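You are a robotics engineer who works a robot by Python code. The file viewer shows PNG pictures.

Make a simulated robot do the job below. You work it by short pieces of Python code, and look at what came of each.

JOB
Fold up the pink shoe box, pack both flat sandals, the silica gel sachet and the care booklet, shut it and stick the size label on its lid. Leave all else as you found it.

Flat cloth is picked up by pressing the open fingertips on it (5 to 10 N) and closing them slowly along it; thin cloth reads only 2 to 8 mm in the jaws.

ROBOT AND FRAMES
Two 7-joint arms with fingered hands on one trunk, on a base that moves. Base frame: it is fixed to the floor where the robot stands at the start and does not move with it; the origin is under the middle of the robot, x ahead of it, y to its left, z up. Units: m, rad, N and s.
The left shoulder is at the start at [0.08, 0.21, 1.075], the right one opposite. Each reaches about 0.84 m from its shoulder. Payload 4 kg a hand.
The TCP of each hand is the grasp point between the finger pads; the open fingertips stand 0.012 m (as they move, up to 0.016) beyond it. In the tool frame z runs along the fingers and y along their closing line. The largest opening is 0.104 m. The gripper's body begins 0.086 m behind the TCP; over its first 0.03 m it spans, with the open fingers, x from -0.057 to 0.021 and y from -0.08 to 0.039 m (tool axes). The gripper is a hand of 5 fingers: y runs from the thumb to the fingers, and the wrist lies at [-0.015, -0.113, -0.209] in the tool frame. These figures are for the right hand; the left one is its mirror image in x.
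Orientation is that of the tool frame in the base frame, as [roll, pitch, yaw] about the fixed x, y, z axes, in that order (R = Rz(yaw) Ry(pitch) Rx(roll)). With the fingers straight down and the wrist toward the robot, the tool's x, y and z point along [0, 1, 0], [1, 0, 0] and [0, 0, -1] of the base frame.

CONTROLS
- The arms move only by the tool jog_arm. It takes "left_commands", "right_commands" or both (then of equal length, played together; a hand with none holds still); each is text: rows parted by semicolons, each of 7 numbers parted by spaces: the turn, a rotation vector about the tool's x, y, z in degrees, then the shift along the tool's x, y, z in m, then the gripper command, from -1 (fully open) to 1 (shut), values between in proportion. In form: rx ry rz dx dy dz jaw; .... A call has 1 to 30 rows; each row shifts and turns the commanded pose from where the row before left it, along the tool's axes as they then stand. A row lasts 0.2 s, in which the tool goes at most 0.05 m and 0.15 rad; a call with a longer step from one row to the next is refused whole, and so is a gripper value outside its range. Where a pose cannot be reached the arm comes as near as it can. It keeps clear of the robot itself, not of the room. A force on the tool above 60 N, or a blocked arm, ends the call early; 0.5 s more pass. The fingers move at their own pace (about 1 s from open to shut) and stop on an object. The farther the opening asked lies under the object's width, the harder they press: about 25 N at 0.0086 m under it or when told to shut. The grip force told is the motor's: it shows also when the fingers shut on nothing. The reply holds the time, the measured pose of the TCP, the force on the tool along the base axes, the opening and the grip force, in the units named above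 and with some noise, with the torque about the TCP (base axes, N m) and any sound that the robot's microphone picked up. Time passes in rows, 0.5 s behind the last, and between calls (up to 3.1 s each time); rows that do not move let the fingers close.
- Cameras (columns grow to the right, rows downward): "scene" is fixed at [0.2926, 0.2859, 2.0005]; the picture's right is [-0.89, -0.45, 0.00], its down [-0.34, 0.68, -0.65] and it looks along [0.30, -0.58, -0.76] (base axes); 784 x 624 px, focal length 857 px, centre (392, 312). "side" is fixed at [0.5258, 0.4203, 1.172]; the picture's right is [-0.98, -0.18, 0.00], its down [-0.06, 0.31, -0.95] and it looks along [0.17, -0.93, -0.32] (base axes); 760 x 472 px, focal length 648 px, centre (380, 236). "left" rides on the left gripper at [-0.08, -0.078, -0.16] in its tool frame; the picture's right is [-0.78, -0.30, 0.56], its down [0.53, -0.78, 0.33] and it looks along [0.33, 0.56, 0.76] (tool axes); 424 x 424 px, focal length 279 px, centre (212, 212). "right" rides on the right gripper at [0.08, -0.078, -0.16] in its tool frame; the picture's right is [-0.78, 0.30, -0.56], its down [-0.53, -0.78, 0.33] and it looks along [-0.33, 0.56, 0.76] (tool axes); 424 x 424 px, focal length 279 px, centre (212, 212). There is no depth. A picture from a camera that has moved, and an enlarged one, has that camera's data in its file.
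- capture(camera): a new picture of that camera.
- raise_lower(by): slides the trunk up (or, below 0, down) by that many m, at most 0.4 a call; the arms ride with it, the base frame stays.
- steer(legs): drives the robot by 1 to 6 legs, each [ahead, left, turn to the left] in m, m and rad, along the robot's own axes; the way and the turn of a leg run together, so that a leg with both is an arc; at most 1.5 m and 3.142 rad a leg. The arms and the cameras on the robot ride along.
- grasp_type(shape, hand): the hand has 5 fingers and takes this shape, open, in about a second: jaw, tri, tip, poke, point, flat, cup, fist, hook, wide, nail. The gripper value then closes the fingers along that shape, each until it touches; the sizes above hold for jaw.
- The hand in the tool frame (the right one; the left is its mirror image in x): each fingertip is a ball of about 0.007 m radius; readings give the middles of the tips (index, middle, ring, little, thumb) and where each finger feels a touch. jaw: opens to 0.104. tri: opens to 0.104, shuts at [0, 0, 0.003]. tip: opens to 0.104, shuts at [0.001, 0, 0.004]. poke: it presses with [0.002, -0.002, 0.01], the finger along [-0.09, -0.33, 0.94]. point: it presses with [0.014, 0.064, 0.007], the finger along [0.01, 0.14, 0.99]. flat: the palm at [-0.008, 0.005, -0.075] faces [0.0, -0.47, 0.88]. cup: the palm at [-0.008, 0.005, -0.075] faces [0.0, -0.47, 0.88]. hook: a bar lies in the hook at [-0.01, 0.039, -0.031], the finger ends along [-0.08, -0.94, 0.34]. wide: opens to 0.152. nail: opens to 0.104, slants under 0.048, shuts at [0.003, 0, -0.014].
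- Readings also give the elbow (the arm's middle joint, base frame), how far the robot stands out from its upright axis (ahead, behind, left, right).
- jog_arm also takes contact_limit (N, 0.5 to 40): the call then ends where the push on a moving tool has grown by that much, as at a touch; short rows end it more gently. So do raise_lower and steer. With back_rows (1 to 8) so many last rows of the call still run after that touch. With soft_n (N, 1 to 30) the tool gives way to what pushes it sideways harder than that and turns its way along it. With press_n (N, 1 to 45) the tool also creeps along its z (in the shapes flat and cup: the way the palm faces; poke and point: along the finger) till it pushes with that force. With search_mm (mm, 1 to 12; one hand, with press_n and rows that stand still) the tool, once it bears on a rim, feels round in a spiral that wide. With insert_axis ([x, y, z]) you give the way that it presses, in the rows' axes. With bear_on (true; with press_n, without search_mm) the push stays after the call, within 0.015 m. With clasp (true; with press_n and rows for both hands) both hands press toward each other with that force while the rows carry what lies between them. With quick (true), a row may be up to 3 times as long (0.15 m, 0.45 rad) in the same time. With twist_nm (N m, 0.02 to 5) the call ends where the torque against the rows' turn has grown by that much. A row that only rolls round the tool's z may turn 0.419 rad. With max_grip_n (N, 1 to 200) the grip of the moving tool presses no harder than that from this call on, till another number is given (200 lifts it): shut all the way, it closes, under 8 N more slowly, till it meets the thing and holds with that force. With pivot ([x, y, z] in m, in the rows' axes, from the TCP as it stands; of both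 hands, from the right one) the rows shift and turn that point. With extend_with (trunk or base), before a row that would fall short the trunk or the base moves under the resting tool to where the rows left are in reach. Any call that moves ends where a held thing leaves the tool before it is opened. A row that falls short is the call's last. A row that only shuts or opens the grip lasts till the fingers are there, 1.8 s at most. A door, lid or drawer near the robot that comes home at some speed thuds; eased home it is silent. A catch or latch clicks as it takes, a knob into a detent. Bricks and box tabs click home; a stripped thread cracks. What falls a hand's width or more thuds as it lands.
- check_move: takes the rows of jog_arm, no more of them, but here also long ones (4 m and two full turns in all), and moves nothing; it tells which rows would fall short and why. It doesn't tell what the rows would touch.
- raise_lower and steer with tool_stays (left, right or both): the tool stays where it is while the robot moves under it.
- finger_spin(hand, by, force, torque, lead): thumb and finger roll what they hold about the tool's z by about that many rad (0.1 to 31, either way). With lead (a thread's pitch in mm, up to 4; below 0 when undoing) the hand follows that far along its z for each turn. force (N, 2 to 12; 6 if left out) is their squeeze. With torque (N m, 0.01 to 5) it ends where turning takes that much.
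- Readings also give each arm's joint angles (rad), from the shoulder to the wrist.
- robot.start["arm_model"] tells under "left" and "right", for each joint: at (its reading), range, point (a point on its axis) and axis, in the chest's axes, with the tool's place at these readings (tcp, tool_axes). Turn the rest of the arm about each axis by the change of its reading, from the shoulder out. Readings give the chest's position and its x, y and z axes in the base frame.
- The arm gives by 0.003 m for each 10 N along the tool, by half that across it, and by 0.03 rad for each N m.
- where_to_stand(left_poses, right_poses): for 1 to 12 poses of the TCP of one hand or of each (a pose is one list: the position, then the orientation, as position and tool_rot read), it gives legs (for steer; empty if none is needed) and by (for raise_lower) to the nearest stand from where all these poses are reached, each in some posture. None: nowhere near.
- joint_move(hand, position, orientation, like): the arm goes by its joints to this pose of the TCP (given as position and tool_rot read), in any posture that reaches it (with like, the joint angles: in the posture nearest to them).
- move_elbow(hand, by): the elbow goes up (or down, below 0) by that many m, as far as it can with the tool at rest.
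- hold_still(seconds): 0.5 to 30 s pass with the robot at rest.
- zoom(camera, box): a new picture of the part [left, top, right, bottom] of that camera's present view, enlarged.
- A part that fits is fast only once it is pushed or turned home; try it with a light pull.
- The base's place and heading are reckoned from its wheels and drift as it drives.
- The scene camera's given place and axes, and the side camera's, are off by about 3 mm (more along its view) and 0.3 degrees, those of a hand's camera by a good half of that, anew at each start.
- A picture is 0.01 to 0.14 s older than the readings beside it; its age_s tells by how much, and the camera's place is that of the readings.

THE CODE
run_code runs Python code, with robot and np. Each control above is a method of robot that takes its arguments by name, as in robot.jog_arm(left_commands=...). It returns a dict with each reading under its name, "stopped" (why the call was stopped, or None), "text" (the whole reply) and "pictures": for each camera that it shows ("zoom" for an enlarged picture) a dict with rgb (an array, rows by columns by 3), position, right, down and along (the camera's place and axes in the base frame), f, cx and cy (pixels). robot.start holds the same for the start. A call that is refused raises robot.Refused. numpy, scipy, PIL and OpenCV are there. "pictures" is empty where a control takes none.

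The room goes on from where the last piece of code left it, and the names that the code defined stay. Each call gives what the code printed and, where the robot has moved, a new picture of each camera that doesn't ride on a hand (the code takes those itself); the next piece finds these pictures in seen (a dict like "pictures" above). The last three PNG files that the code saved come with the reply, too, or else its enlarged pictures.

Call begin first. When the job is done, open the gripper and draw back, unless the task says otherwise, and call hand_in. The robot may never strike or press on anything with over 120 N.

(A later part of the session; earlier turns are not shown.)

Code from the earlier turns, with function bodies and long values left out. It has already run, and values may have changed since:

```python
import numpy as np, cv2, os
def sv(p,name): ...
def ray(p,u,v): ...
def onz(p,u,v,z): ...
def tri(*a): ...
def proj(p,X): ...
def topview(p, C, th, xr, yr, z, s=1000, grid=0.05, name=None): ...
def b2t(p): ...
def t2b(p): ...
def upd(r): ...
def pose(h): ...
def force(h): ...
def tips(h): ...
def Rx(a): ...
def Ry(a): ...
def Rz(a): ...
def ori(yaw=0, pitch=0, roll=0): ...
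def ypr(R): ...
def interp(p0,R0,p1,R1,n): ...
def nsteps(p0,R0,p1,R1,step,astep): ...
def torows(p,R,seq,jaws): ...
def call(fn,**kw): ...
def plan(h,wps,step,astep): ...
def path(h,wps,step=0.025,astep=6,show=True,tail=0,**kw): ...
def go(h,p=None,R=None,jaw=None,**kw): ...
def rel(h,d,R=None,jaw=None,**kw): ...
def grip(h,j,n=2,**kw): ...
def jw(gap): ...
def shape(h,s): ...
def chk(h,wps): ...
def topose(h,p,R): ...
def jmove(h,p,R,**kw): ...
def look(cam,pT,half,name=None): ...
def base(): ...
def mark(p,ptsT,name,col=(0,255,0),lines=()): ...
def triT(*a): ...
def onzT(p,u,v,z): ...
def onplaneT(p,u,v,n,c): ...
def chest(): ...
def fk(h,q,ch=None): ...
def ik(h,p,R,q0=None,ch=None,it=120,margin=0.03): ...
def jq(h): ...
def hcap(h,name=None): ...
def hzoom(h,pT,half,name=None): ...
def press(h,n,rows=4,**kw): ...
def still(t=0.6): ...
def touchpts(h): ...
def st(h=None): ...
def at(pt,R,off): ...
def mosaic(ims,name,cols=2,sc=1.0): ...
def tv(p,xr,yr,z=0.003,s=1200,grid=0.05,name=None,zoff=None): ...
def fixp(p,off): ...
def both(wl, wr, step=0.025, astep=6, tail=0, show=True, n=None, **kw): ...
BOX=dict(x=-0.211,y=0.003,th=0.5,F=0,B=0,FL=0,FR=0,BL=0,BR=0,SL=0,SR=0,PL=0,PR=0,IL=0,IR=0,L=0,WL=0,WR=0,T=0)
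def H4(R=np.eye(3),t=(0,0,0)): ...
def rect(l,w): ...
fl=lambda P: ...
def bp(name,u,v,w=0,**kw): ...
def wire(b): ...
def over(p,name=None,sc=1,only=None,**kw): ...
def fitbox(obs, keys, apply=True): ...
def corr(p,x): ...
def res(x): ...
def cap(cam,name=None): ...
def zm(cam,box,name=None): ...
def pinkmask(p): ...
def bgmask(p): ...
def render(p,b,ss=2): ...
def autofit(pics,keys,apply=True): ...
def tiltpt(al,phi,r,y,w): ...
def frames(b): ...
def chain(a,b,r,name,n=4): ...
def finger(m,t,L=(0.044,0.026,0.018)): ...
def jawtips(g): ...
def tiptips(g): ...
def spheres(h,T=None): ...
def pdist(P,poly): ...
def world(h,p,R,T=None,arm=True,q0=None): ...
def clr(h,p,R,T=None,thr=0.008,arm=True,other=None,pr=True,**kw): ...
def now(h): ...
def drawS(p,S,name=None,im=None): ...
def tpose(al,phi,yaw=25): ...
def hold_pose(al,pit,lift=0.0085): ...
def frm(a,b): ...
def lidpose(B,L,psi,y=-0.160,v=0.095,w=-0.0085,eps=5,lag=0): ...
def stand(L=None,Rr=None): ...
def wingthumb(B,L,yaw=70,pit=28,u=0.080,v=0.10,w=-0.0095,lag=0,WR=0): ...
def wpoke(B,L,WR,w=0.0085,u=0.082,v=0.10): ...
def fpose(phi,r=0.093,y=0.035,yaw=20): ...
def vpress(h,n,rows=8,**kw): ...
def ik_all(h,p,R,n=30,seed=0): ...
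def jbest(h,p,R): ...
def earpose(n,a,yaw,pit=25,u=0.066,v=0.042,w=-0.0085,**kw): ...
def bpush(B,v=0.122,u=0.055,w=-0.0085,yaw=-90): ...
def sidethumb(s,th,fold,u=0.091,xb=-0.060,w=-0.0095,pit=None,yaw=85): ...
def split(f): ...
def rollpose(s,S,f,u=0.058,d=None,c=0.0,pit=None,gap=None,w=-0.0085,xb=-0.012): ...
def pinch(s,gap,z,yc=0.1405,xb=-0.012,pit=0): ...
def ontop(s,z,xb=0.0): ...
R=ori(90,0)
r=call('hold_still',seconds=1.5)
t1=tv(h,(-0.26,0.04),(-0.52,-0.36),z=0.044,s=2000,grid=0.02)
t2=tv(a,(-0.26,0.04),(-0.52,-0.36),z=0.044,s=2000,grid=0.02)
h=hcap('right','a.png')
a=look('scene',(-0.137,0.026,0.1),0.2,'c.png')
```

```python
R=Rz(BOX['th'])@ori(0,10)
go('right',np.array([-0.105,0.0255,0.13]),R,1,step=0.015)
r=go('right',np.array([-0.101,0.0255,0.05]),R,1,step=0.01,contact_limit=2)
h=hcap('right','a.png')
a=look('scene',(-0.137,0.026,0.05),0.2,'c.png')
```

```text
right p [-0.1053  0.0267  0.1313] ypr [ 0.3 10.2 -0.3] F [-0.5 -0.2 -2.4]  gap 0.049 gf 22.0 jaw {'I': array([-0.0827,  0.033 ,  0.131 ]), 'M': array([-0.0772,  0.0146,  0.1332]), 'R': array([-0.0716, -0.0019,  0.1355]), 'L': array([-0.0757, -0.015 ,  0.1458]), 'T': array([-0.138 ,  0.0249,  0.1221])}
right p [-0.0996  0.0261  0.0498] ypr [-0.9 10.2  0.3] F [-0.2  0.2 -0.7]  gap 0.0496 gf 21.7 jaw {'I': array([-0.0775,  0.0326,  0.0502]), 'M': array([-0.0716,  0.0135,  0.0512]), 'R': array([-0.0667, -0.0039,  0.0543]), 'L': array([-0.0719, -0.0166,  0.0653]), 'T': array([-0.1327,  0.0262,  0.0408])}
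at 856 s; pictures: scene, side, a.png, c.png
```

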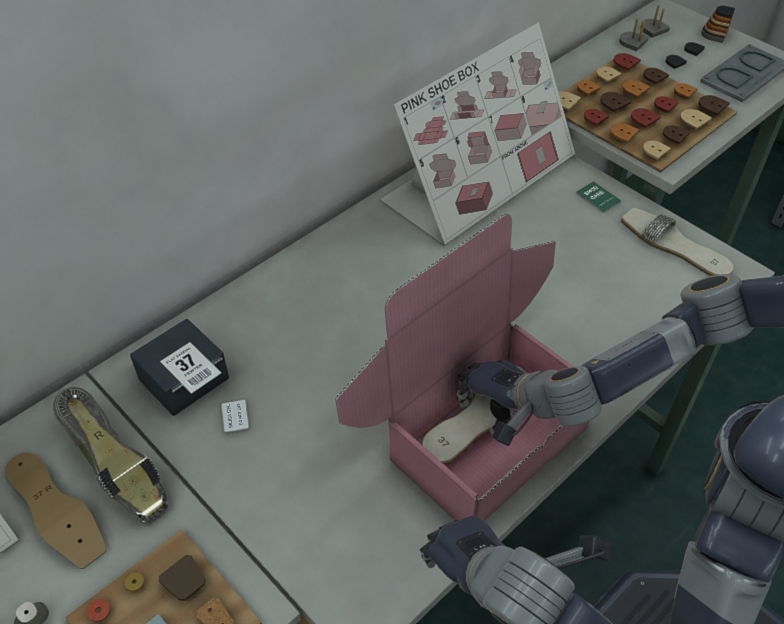

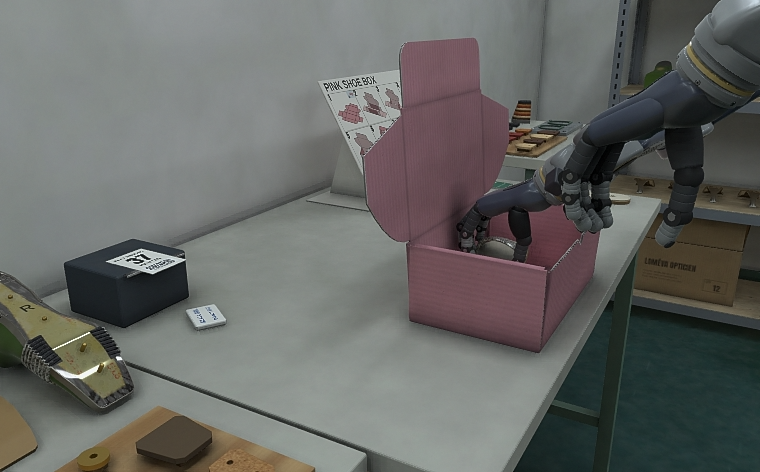

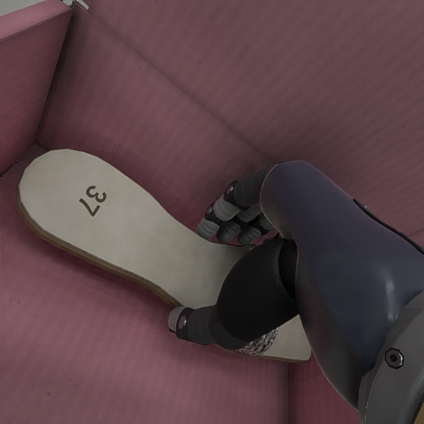

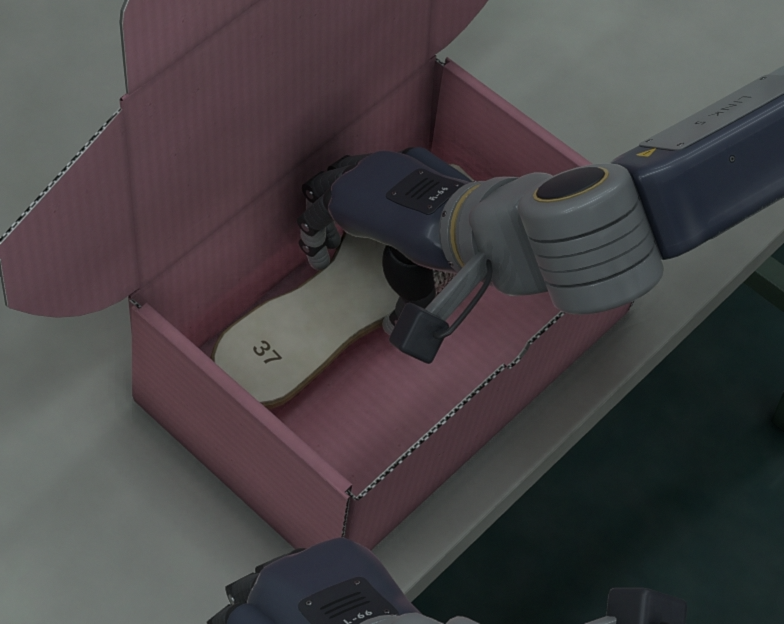

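```python
r=go('right',np.array([-0.099,0.0255,0.016]),R,1,step=0.005,contact_limit=2.5)
p,_=pose('right')
h=hcap('right','a.png')
```

```text
>> stopped in row 7 (right hand): the force on the tool changed by as much as was asked; the commanded pose now lies on the row's line, as far along as the tool got
right p [-0.1012  0.025   0.0233] ypr [-0.4  9.8 -0.1] F [ 1.1 -0.5  0.3]  gap 0.0488 gf 22.3 jaw {'I': array([-0.0789,  0.0308,  0.0236]), 'M': array([-0.0737,  0.0123,  0.0235]), 'R': array([-0.0668, -0.0037,  0.0271]), 'L': array([-0.0731, -0.0175,  0.0381]), 'T': array([-0.1335,  0.0257,  0.0144])}
at 858 s; pictures: scene, side, a.png
```

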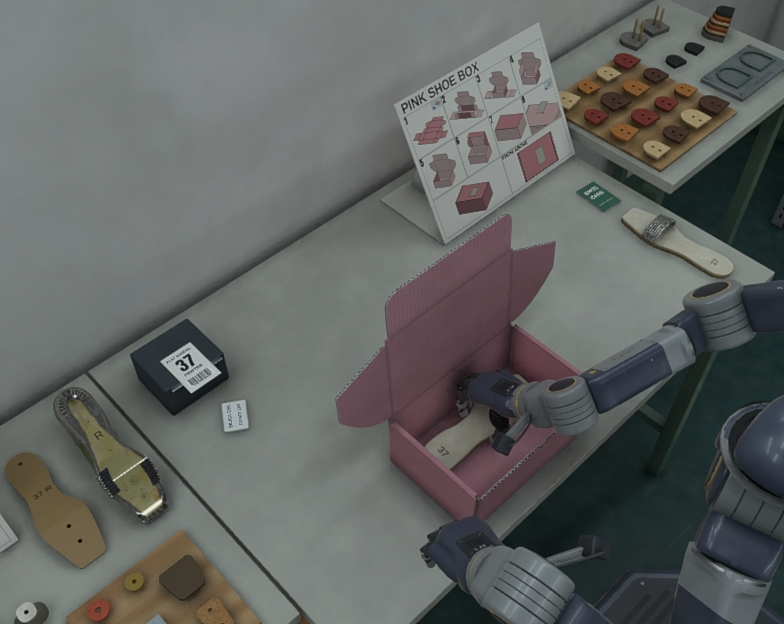

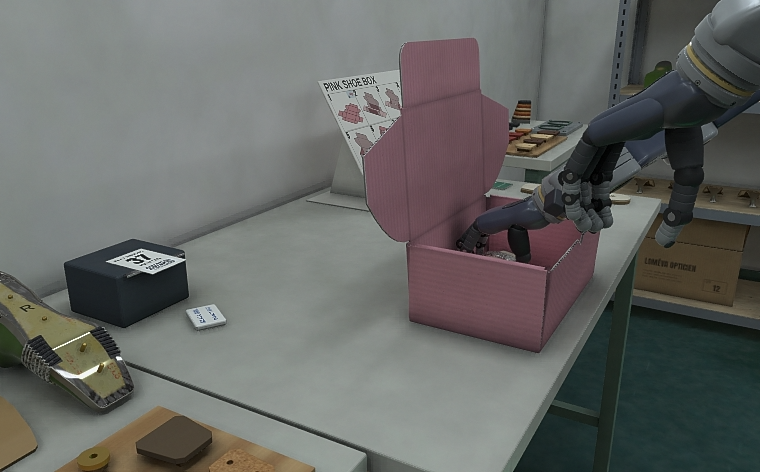

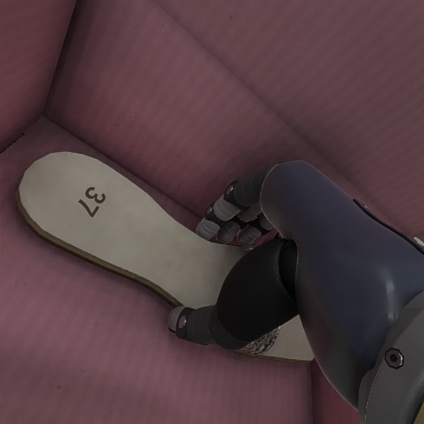

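```python
p,R=pose('right')
r=go('right',p+np.array([-0.002,0,0]),R,jw(0.068),tail=3)
h=hcap('right','a.png')
```

```text
right p [-0.1034  0.0243  0.0229] ypr [-0.4  9.7 -0.1] F [0.3 0.  1. ] m gap 0.0727 gf 10.0 jaw {'M': array([-0.0471,  0.0132,  0.0396]), 'T': array([-0.1534,  0.0293,  0.0032])}
at 860 s; pictures: scene, side, a.png
```

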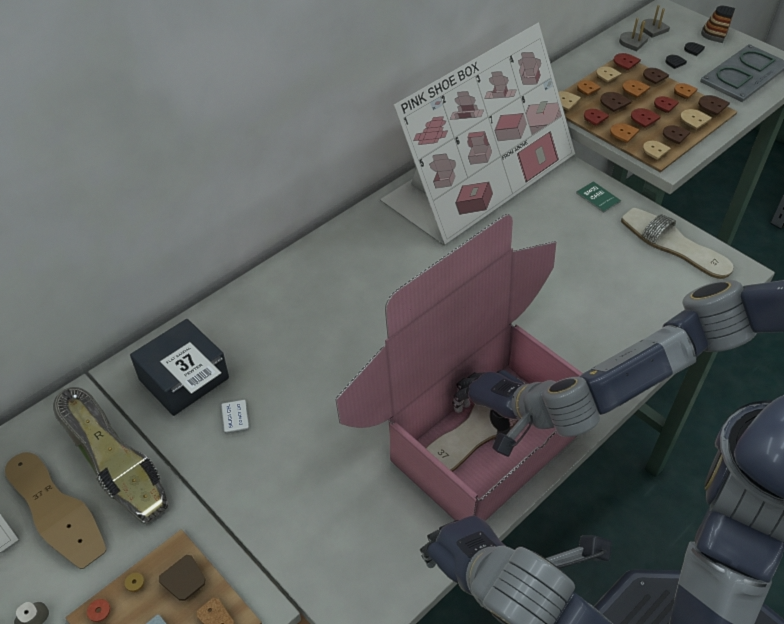

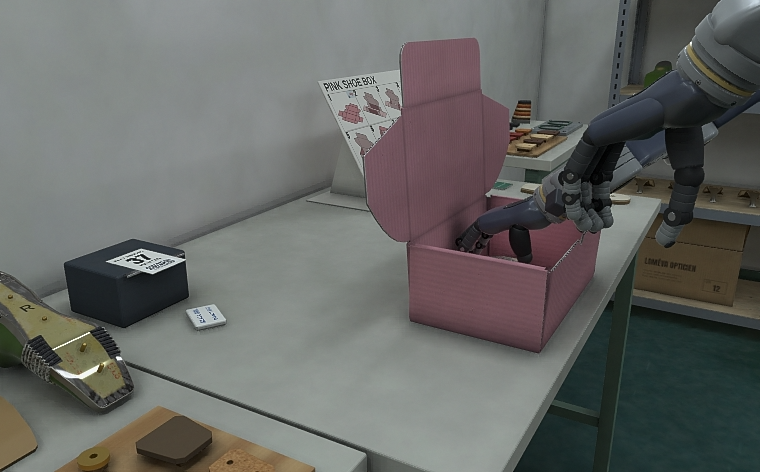

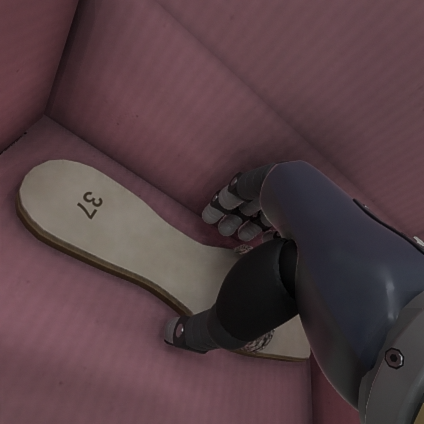

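```python
p,R=pose('right')
path('right',[(p+np.array([-0.002,0,0.04]),R,jw(0.07)),(p+np.array([-0.03,0,0.15]),R,jw(0.07))],step=0.012)
h=hcap('right','a.png')
t1=tv(h,(-0.25,-0.02),(-0.14,0.19),z=0.016,s=2000,grid=0.02,name='b.png')
go('right',np.array([-0.15,-0.40,0.2]),ori(0,0),jw(0.06))
a=look('scene',(-0.137,0.026,0.05),0.2,'c.png')
```

```text
>> stopped in row 2 (right hand): the held thing left the tool; the commanded pose is now the measured one
right p [-0.1036  0.025   0.0248] ypr [-0.3  9.8 -0.2] F [0.5 0.6 0.2]  gap 0.0707 gf 0.0 jaw {'R': array([-0.0663, -0.0077,  0.0301])}
right p [-0.1489 -0.3991  0.2004] ypr [-0.   0.4 -0.1] F [ 0.1  0.4 -0.5]  gap 0.0607 gf 0.0 jaw
at 865 s; pictures: scene, side, a.png, b.png, c.png
```

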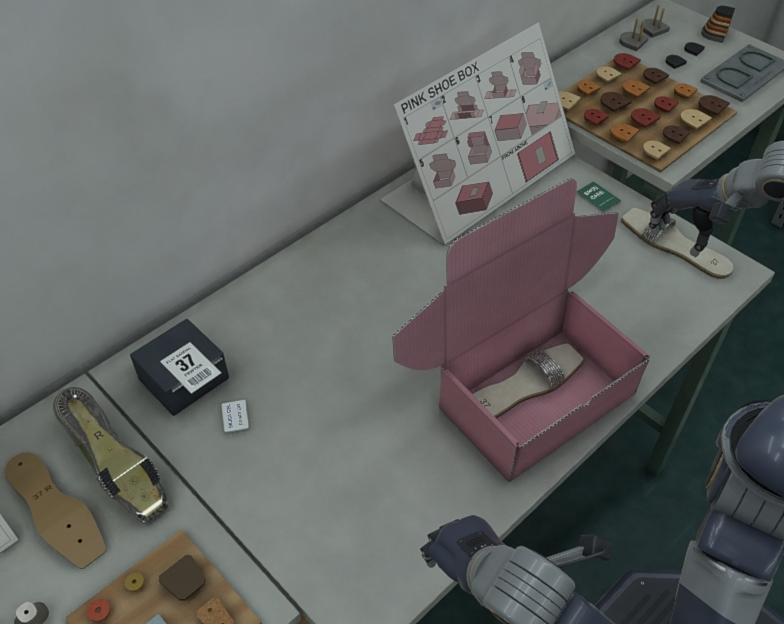

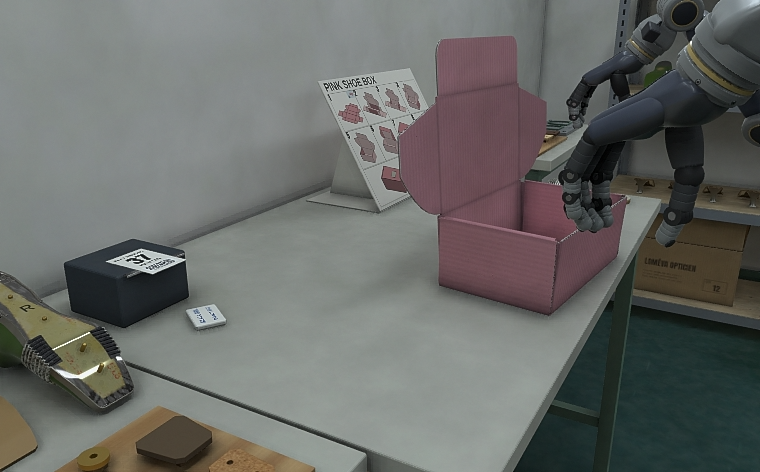

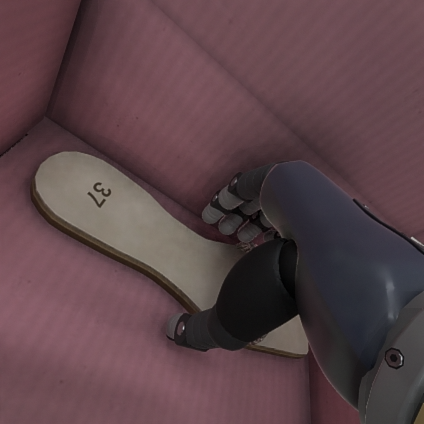

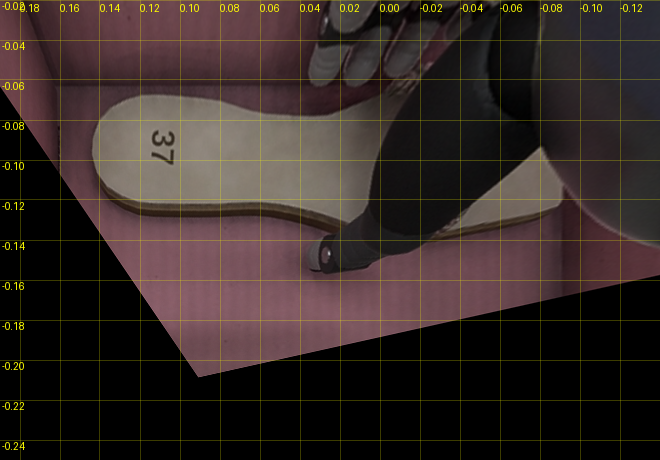

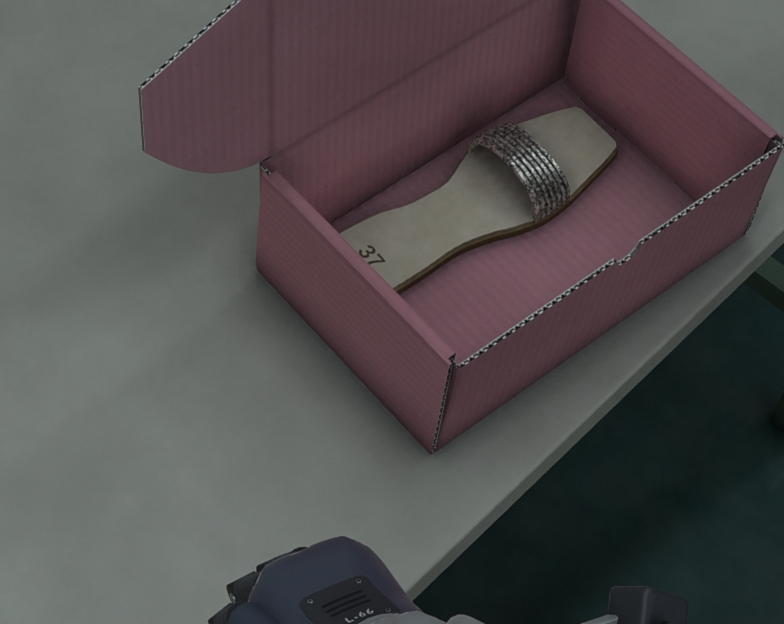

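```python
class Stop(Exception): pass
def must(r):
    if r.get('stopped'): raise Stop(r['stopped'])
    return r
def GO(*a,**k): return must(go(*a,**k))
def PATH(*a,**k): return must(path(*a,**k))
GO('left',np.array([-0.36,0.36,0.30]),ori(-20,0))
BOX.update(y=-0.10,x=-0.135,th=-7)
sc=cap('scene'); sd=cap('side')
autofit([sc,sd],['x','y','th']); autofit([sc,sd],['x','y','th','B','L','WL','WR'])
over(sc,'a.png'); over(sd,'b.png')
a=look('scene',bp('base',0,0,0.03),0.18)
t=tv(a,(-0.28,0.0),(-0.28,0.08),z=0.016,s=2000,grid=0.02,name='c.png')
```

```text
>> left hand out of reach, approached as far as the arm can: row 5 (row 5: joint 1, 6 at its end (1 is at the shoulder); short by 0.011 m and 0.0 rad)
left p [-0.3538  0.3539  0.2921] ypr [-20.   -0.2  -0.2] F [ 0.8 -1.  -0.7]  gap 0.0445 gf 0.0 jaw 
{'x': -0.1373, 'y': -0.0943, 'th': -7.5} 4037
{'x': -0.1368, 'y': -0.0938, 'th': -7.375, 'B': 85.0, 'L': 0.5, 'WL': 0.5, 'WR': 6.5} 3979
at 866 s; pictures: scene, side, a.png, b.png, c.png
```

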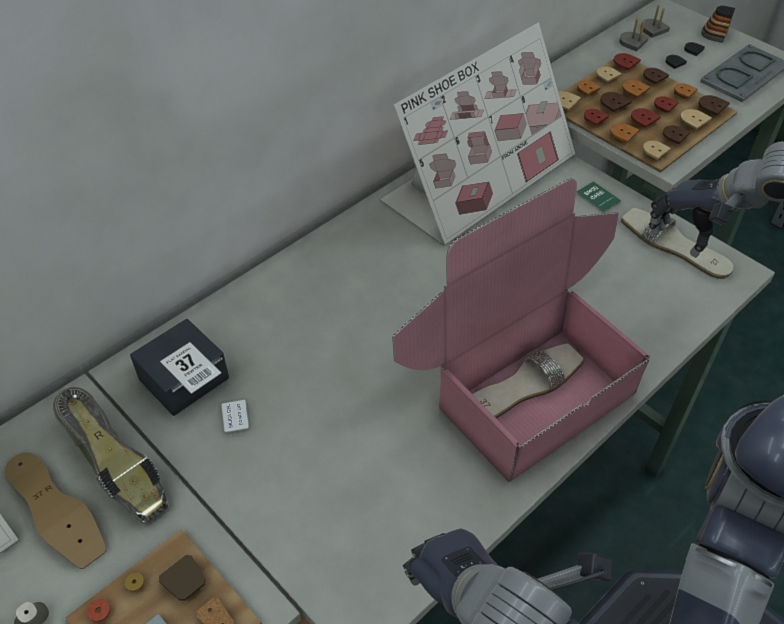

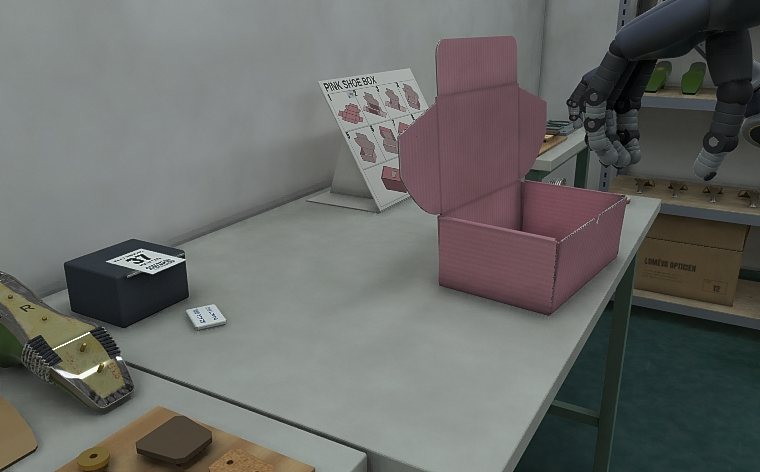

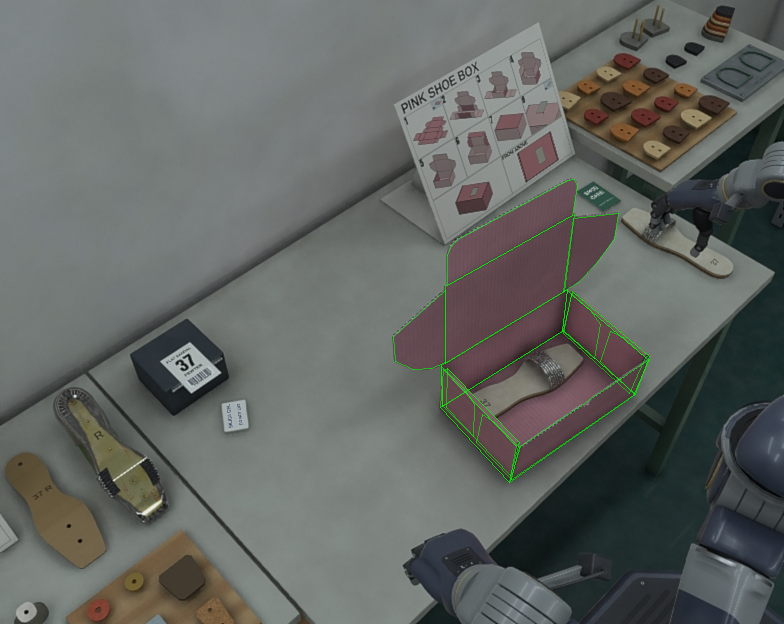

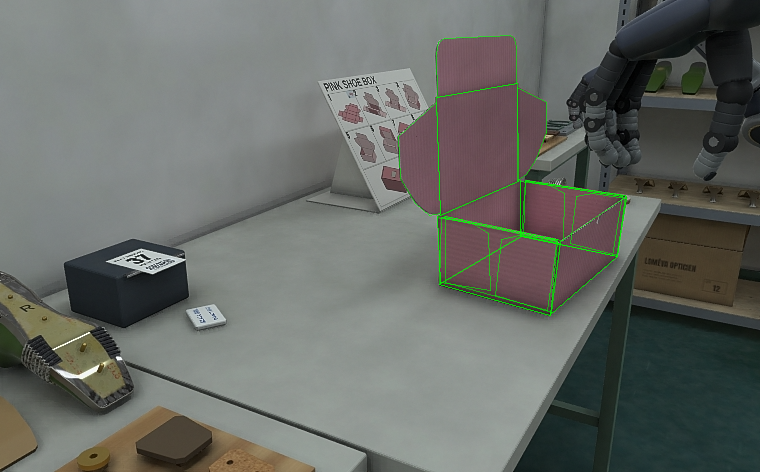

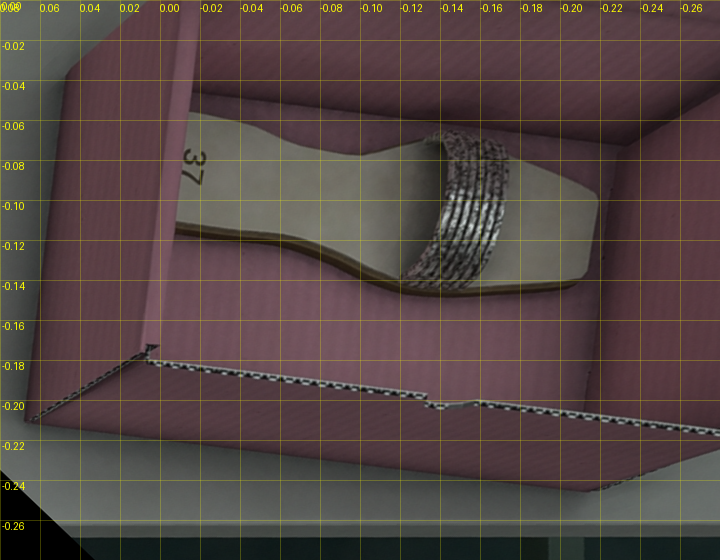

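```python
GO('right',np.array([-0.05,-0.585,0.12]),ori(0,0),jw(0.07))
h=hcap('right','a.png')
t=tv(h,(-0.24,0.18),(-0.68,-0.50),z=0.013,s=2000,grid=0.02,name='b.png')
s=look('scene',(-0.03,-0.585,0.02),0.08,'c.png')
print(jq('right'))
```

```text
right p [-0.051  -0.5868  0.1178] ypr [ 0.  -0.4  0.2] F [ 0.1  0.9 -0.2]  gap 0.0694 gf 0.1 jaw 
[ 1.159  0.942 -0.99   1.33   0.883 -1.232 -0.15 ]
at 869 s; pictures: scene, side, a.png, b.png, c.png
```

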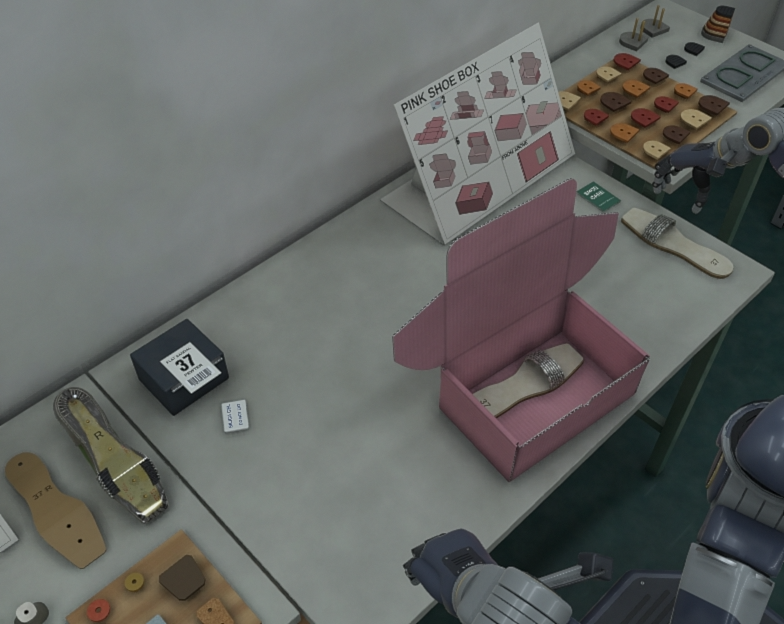

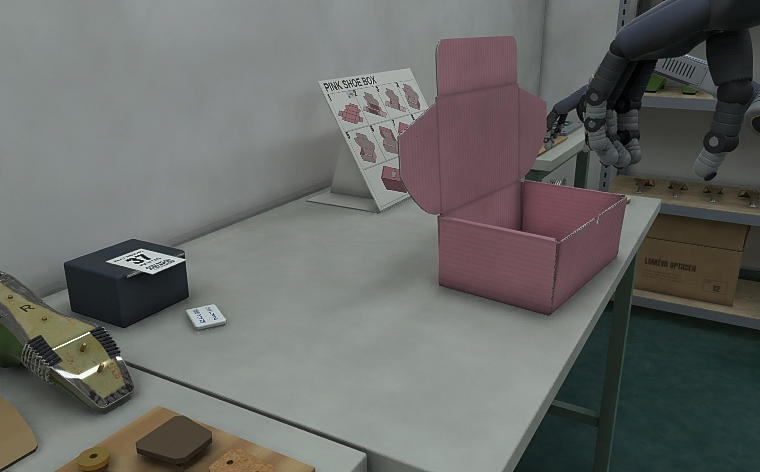

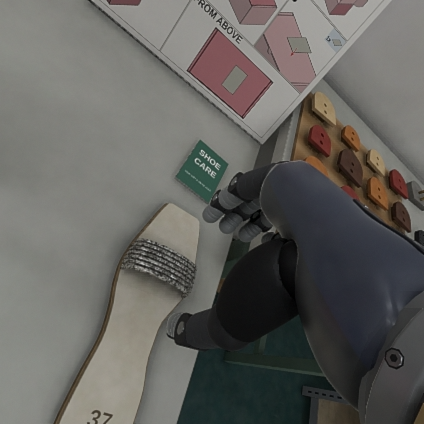

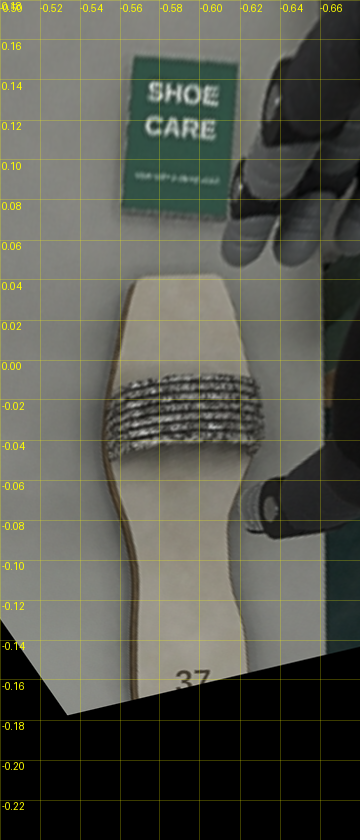

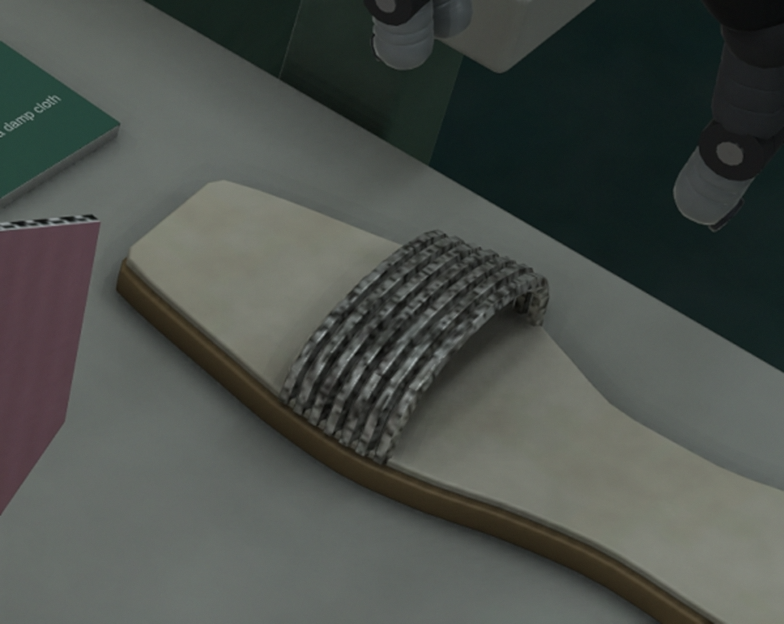

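```python
R=ori(0,0)
GO('right',np.array([-0.033,-0.586,0.07]),R,jw(0.06))
GO('right',np.array([-0.033,-0.586,0.031]),R,jw(0.06),step=0.006,contact_limit=2.5)
r=grip('right',1,3,max_grip_n=15)
print(r['right_touch'])
must(rel('right',np.array([0,0,0.03]),step=0.008,tail=3))
r=call('hold_still',seconds=1); print(r['right_mean force'], r['right_moment'], r['right_touch'])
h=hcap('right','a.png')
s=look('scene',(-0.07,-0.585,0.04),0.15,'c.png')
```

```text
right p [-0.0318 -0.5855  0.0706] ypr [ 0.1 -0.  -0.1] F [-0.1 -0.  -0.4]  gap 0.0607 gf 0.1 jaw 
right p [-0.0345 -0.5865  0.0295] ypr [ 0.1 -0.1 -0.1] F [-0.7 -0.4 -0.6]  gap 0.0607 gf 0.1 jaw 
right p [-0.0344 -0.5866  0.0296] ypr [ 0.1  0.1 -0.1] F [0.1 0.1 0.1] m gap 0.0239 gf 15.0 jaw {'I': array([-0.0197, -0.5796,  0.0299]), 'M': array([-0.0191, -0.5979,  0.0309]), 'R': array([-0.0184, -0.6146,  0.029 ]), 'T': array([-0.0535, -0.586 ,  0.0384])}
[[0.007, 0.0147, -0.0003], [-0.0113, 0.0152, -0.0013], [-0.028, 0.0159, 0.0007], None, [0.0006, -0.0191, -0.0088]]
right p [-0.0339 -0.5867  0.0601] ypr [ 0.1  0.1 -0.1] F [ 0.   0.2 -1.1] m gap 0.0235 gf 14.8 jaw {'I': array([-0.0195, -0.5803,  0.0606]), 'M': array([-0.0188, -0.5976,  0.0619]), 'R': array([-0.0194, -0.6151,  0.061 ]), 'T': array([-0.0528, -0.5857,  0.0703])}
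[-0.27, 0.03, -1.44] [-0.01, -0.09, 0.0] [[0.0069, 0.0139, 0.0003], [-0.0115, 0.0154, -0.0009], [-0.028, 0.015, -0.0013], None, [0.0017, -0.0194, -0.0109]]
at 878 s; pictures: scene, side, a.png, c.png
```

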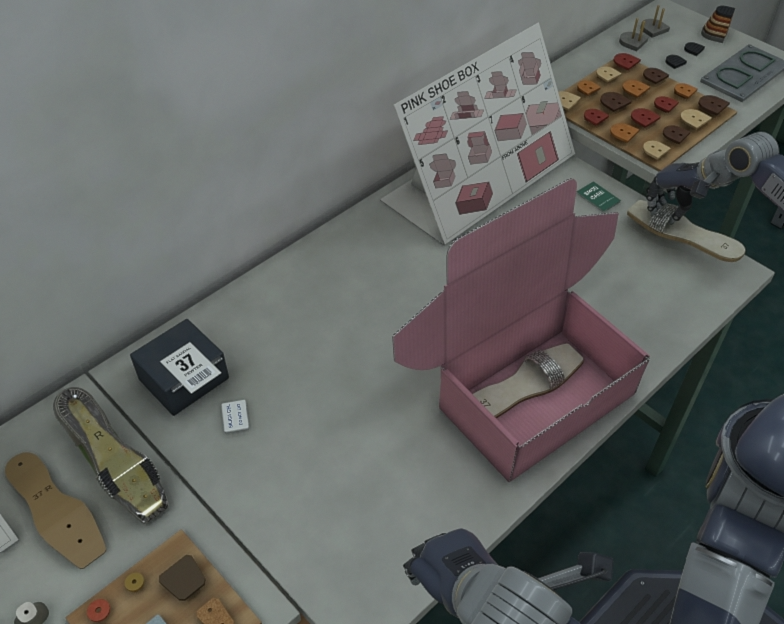

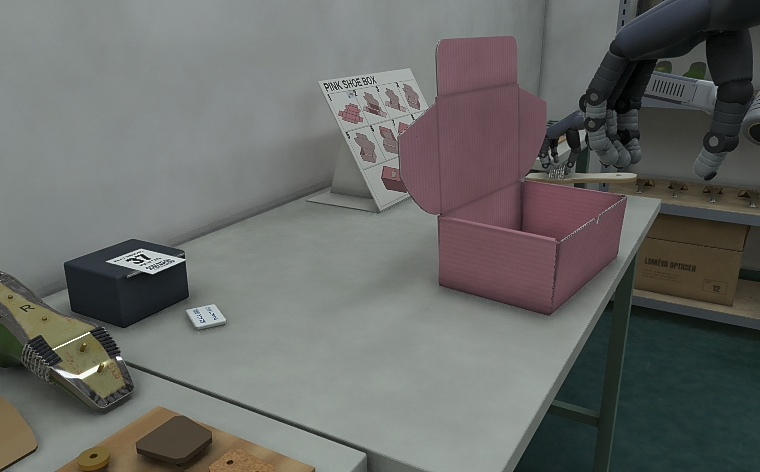

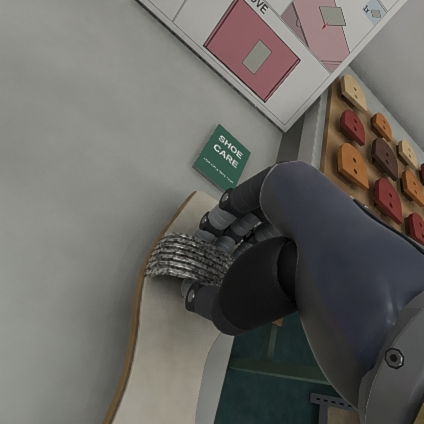

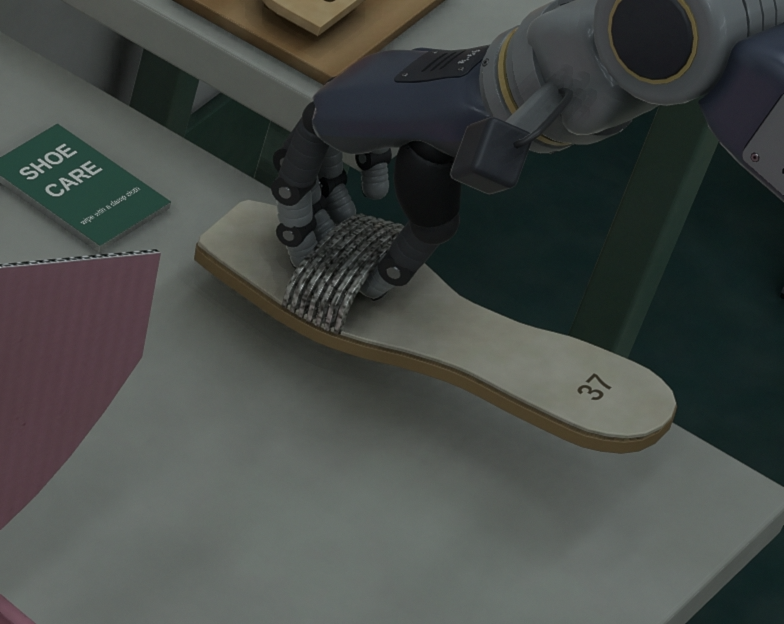

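```python
c=look('side',(-0.1,-0.585,0.05),0.15,'b.png')
p,R=pose('right'); print(p)
print('toe L',triT((s,199,242),(h,195,191)))
print('toe R z.04',onzT(s,247,201,0.041), onzT(s,199,242,0.041))
for z in (0.05,0.055,0.06): print(z,onzT(s,596,386,z),onzT(s,668,424,z))
```

```text
[-0.034  -0.5867  0.06  ]
toe L (array([ 0.0292, -0.5637,  0.0354]), [0.0007, 0.0007])
toe R z.04 [ 0.0272 -0.5992  0.041 ] [ 0.0256 -0.5572  0.041 ]
0.05 [-0.1675 -0.6018  0.05  ] [-0.2044 -0.6043  0.05  ]
0.055 [-0.1693 -0.5963  0.055 ] [-0.206  -0.5988  0.055 ]
0.06 [-0.171  -0.5909  0.06  ] [-0.2076 -0.5934  0.06  ]
at 878 s; pictures: b.png
```

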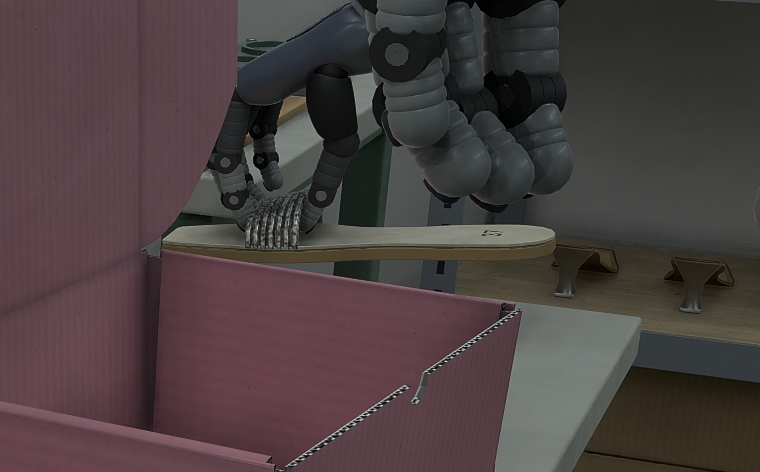

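```python
print('37',triT((s,596,386),(c,493,234)))
print('heel',triT((s,668,424),(c,555,236)))
print('toeL',triT((s,199,242),(c,163,240)))
th=BOX['th']
pt=bp('base',-0.032,0.055,0.03)
print(pt)
for pit in (0,-5):
    Rb=Rz(th)@ori(90,pit)
    print(chk('right',[(np.array([-0.12,-0.5,0.2]),ori(10,0),1),(pt+[0,0,0.17],Rb,1),(pt,Rb,1)])['text'][:120])
    clr('right',pt,Rb,jawtips(0.05))
```

```text
37 (array([-0.1718, -0.5918,  0.059 ]), [0.001, 0.001])
heel (array([-0.2087, -0.591 ,  0.0621]), [0.0004, 0.0004])
toeL (array([ 0.027 , -0.5607,  0.0377]), [0.0003, 0.0003])
[-0.1615 -0.0351  0.0315]
every row is in reach
right fingertips at the last pose, as now bent (base frame): [[0.45, -0.511, 0.809], [0.467, -0.519, 0.809], [0.484, -0.523, 0.814], [0.493, -0.535, 0.825], [0.441, -0.545, 0.811]]
every row is in reach
right fingertips at the last pose, as now bent (base frame): [[0.45, -0.511, 0.809], [0.467, -0.51
r [-0.161 -0.035  0.032] [82.6 -0.   0. ] 
every row is in reach
right fingertips at the last pose, as now bent (base frame): [[0.45, -0.512, 0.808], [0.467, -0.519, 0.808], [0.484, -0.523, 0.813], [0.493, -0.534, 0.824], [0.441, -0.545, 0.813]]
every row is in reach
right fingertips at the last pose, as now bent (base frame): [[0.45, -0.512, 0.808], [0.467, -0.51
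r [-0.161 -0.035  0.032] [82.6 -5.  -0. ]
at 878 s; pictures: scene, side
```

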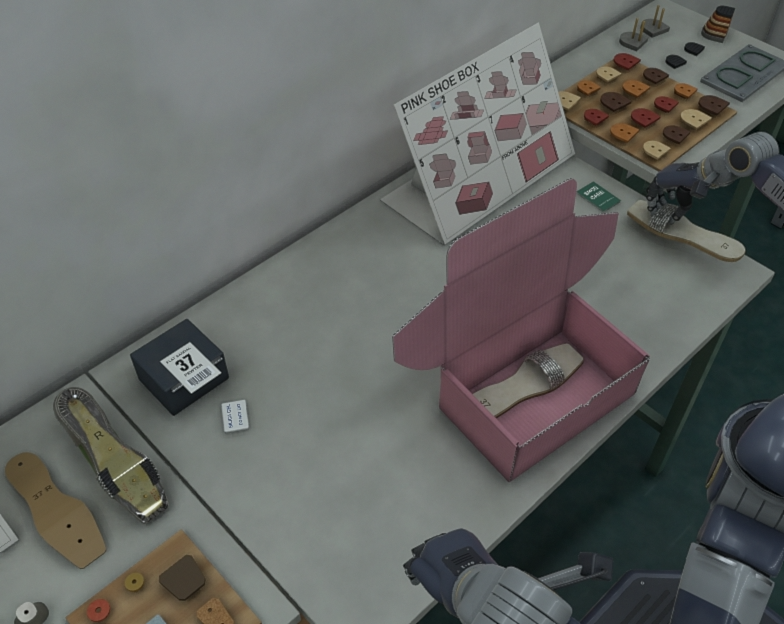

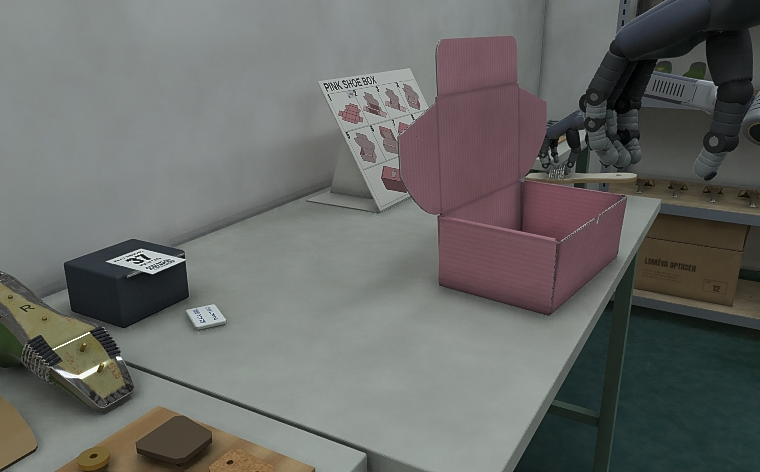

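```python
Rb=Rz(th-2.2-1.0)@ori(90,4)
pt=bp('base',-0.033,0.053,0.03)
PATH('right',[(np.array([-0.04,-0.587,0.18]),ori(0,2),1),(np.array([-0.17,-0.48,0.19]),Rb,1),(pt+[0,0,0.145],Rb,1)],step=0.02,astep=5,tail=2)
h=hcap('right','a.png')
over(h,'b.png',sc=2,only=['base','F','B','SL','SR','IL','IR'])
a=look('scene',bp('base',0,0,0.1),0.2,'c.png')
```

```text
right p [-0.1615 -0.0384  0.1794] ypr [79.4  4.3 -0.1] F [-0.4  0.1 -1.6] m gap 0.0214 gf 14.6 jaw {'I': array([-0.165 , -0.0248,  0.1809]), 'M': array([-0.1478, -0.0272,  0.1822]), 'R': array([-0.1322, -0.0309,  0.1816]), 'T': array([-0.1666, -0.0586,  0.1849])}
at 888 s; pictures: scene, side, a.png, b.png, c.png
```

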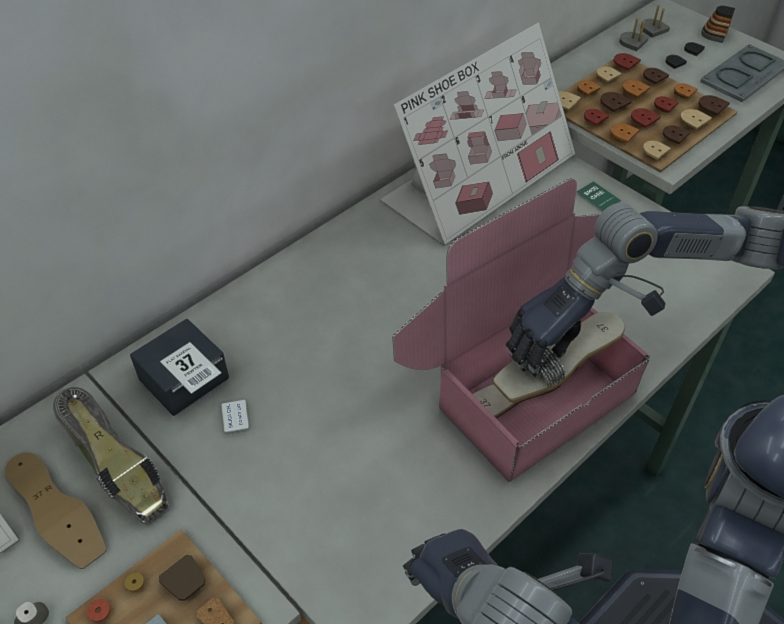

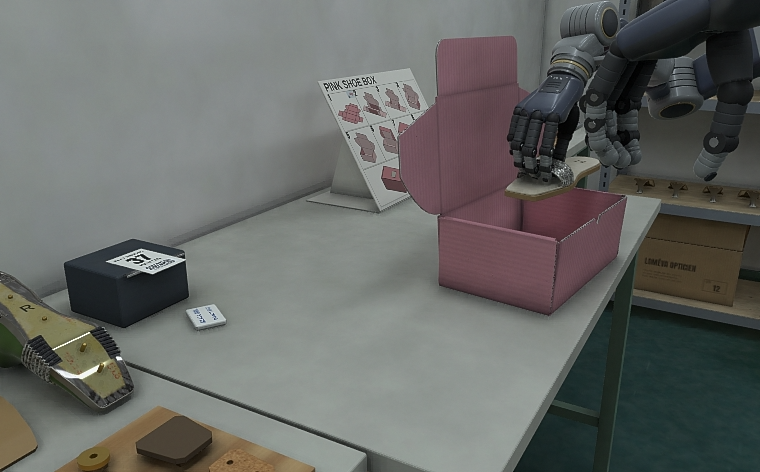

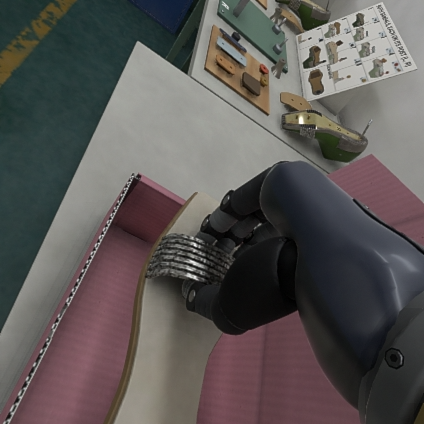

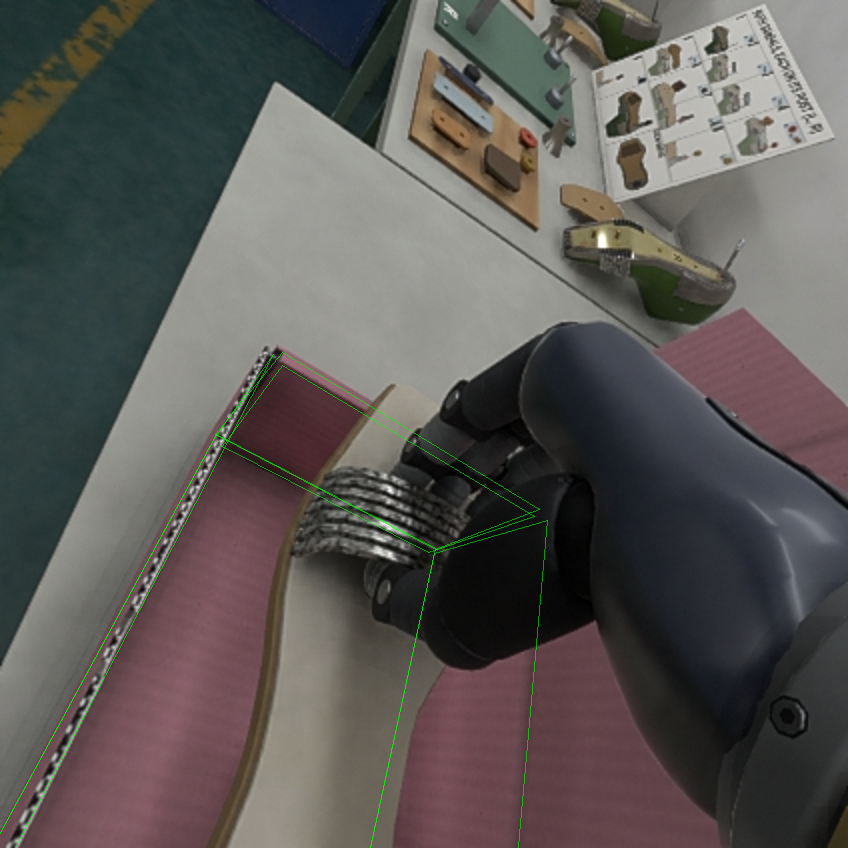

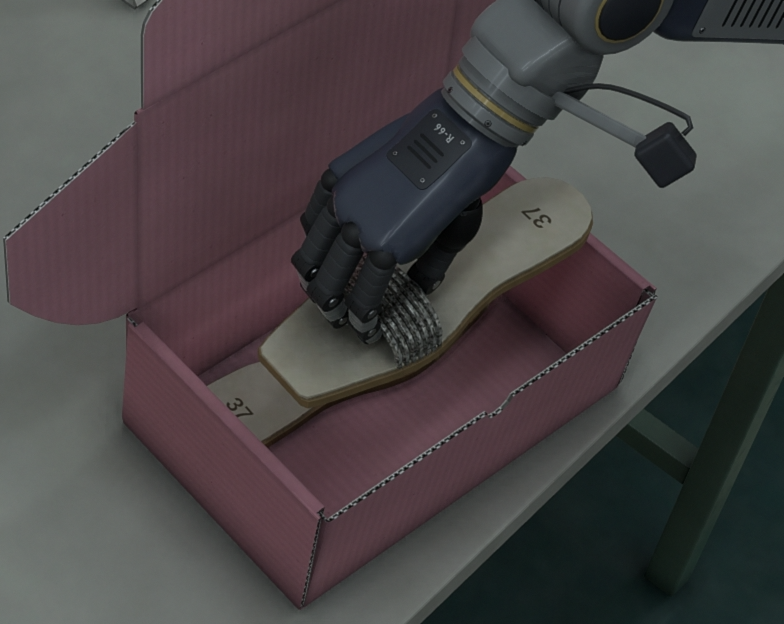

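```python
c=look('side',pose('right')[0]+[0,-0.05,-0.02],0.1,'b.png')
def tobox(p): return Rz(BOX['th']).T@(np.array(p)-np.array([BOX['x'],BOX['y'],0]))
print('toe',[tobox(onzT(a,*uv,0.162)) for uv in [(260,350),(305,398)]])
print('heel',[tobox(onzT(a,*uv,0.168)) for uv in [(578,188),(537,216)]])
print(tobox(triT((a,305,398),(h,195,192))[0]))
```

```text
toe [array([-0.0014,  0.121 ,  0.162 ]), array([-0.0435,  0.1224,  0.162 ])]
heel [array([-0.0267, -0.1205,  0.168 ]), array([-0.0278, -0.083 ,  0.168 ])]
[-0.0457  0.1213  0.1588]
at 888 s; pictures: b.png
```

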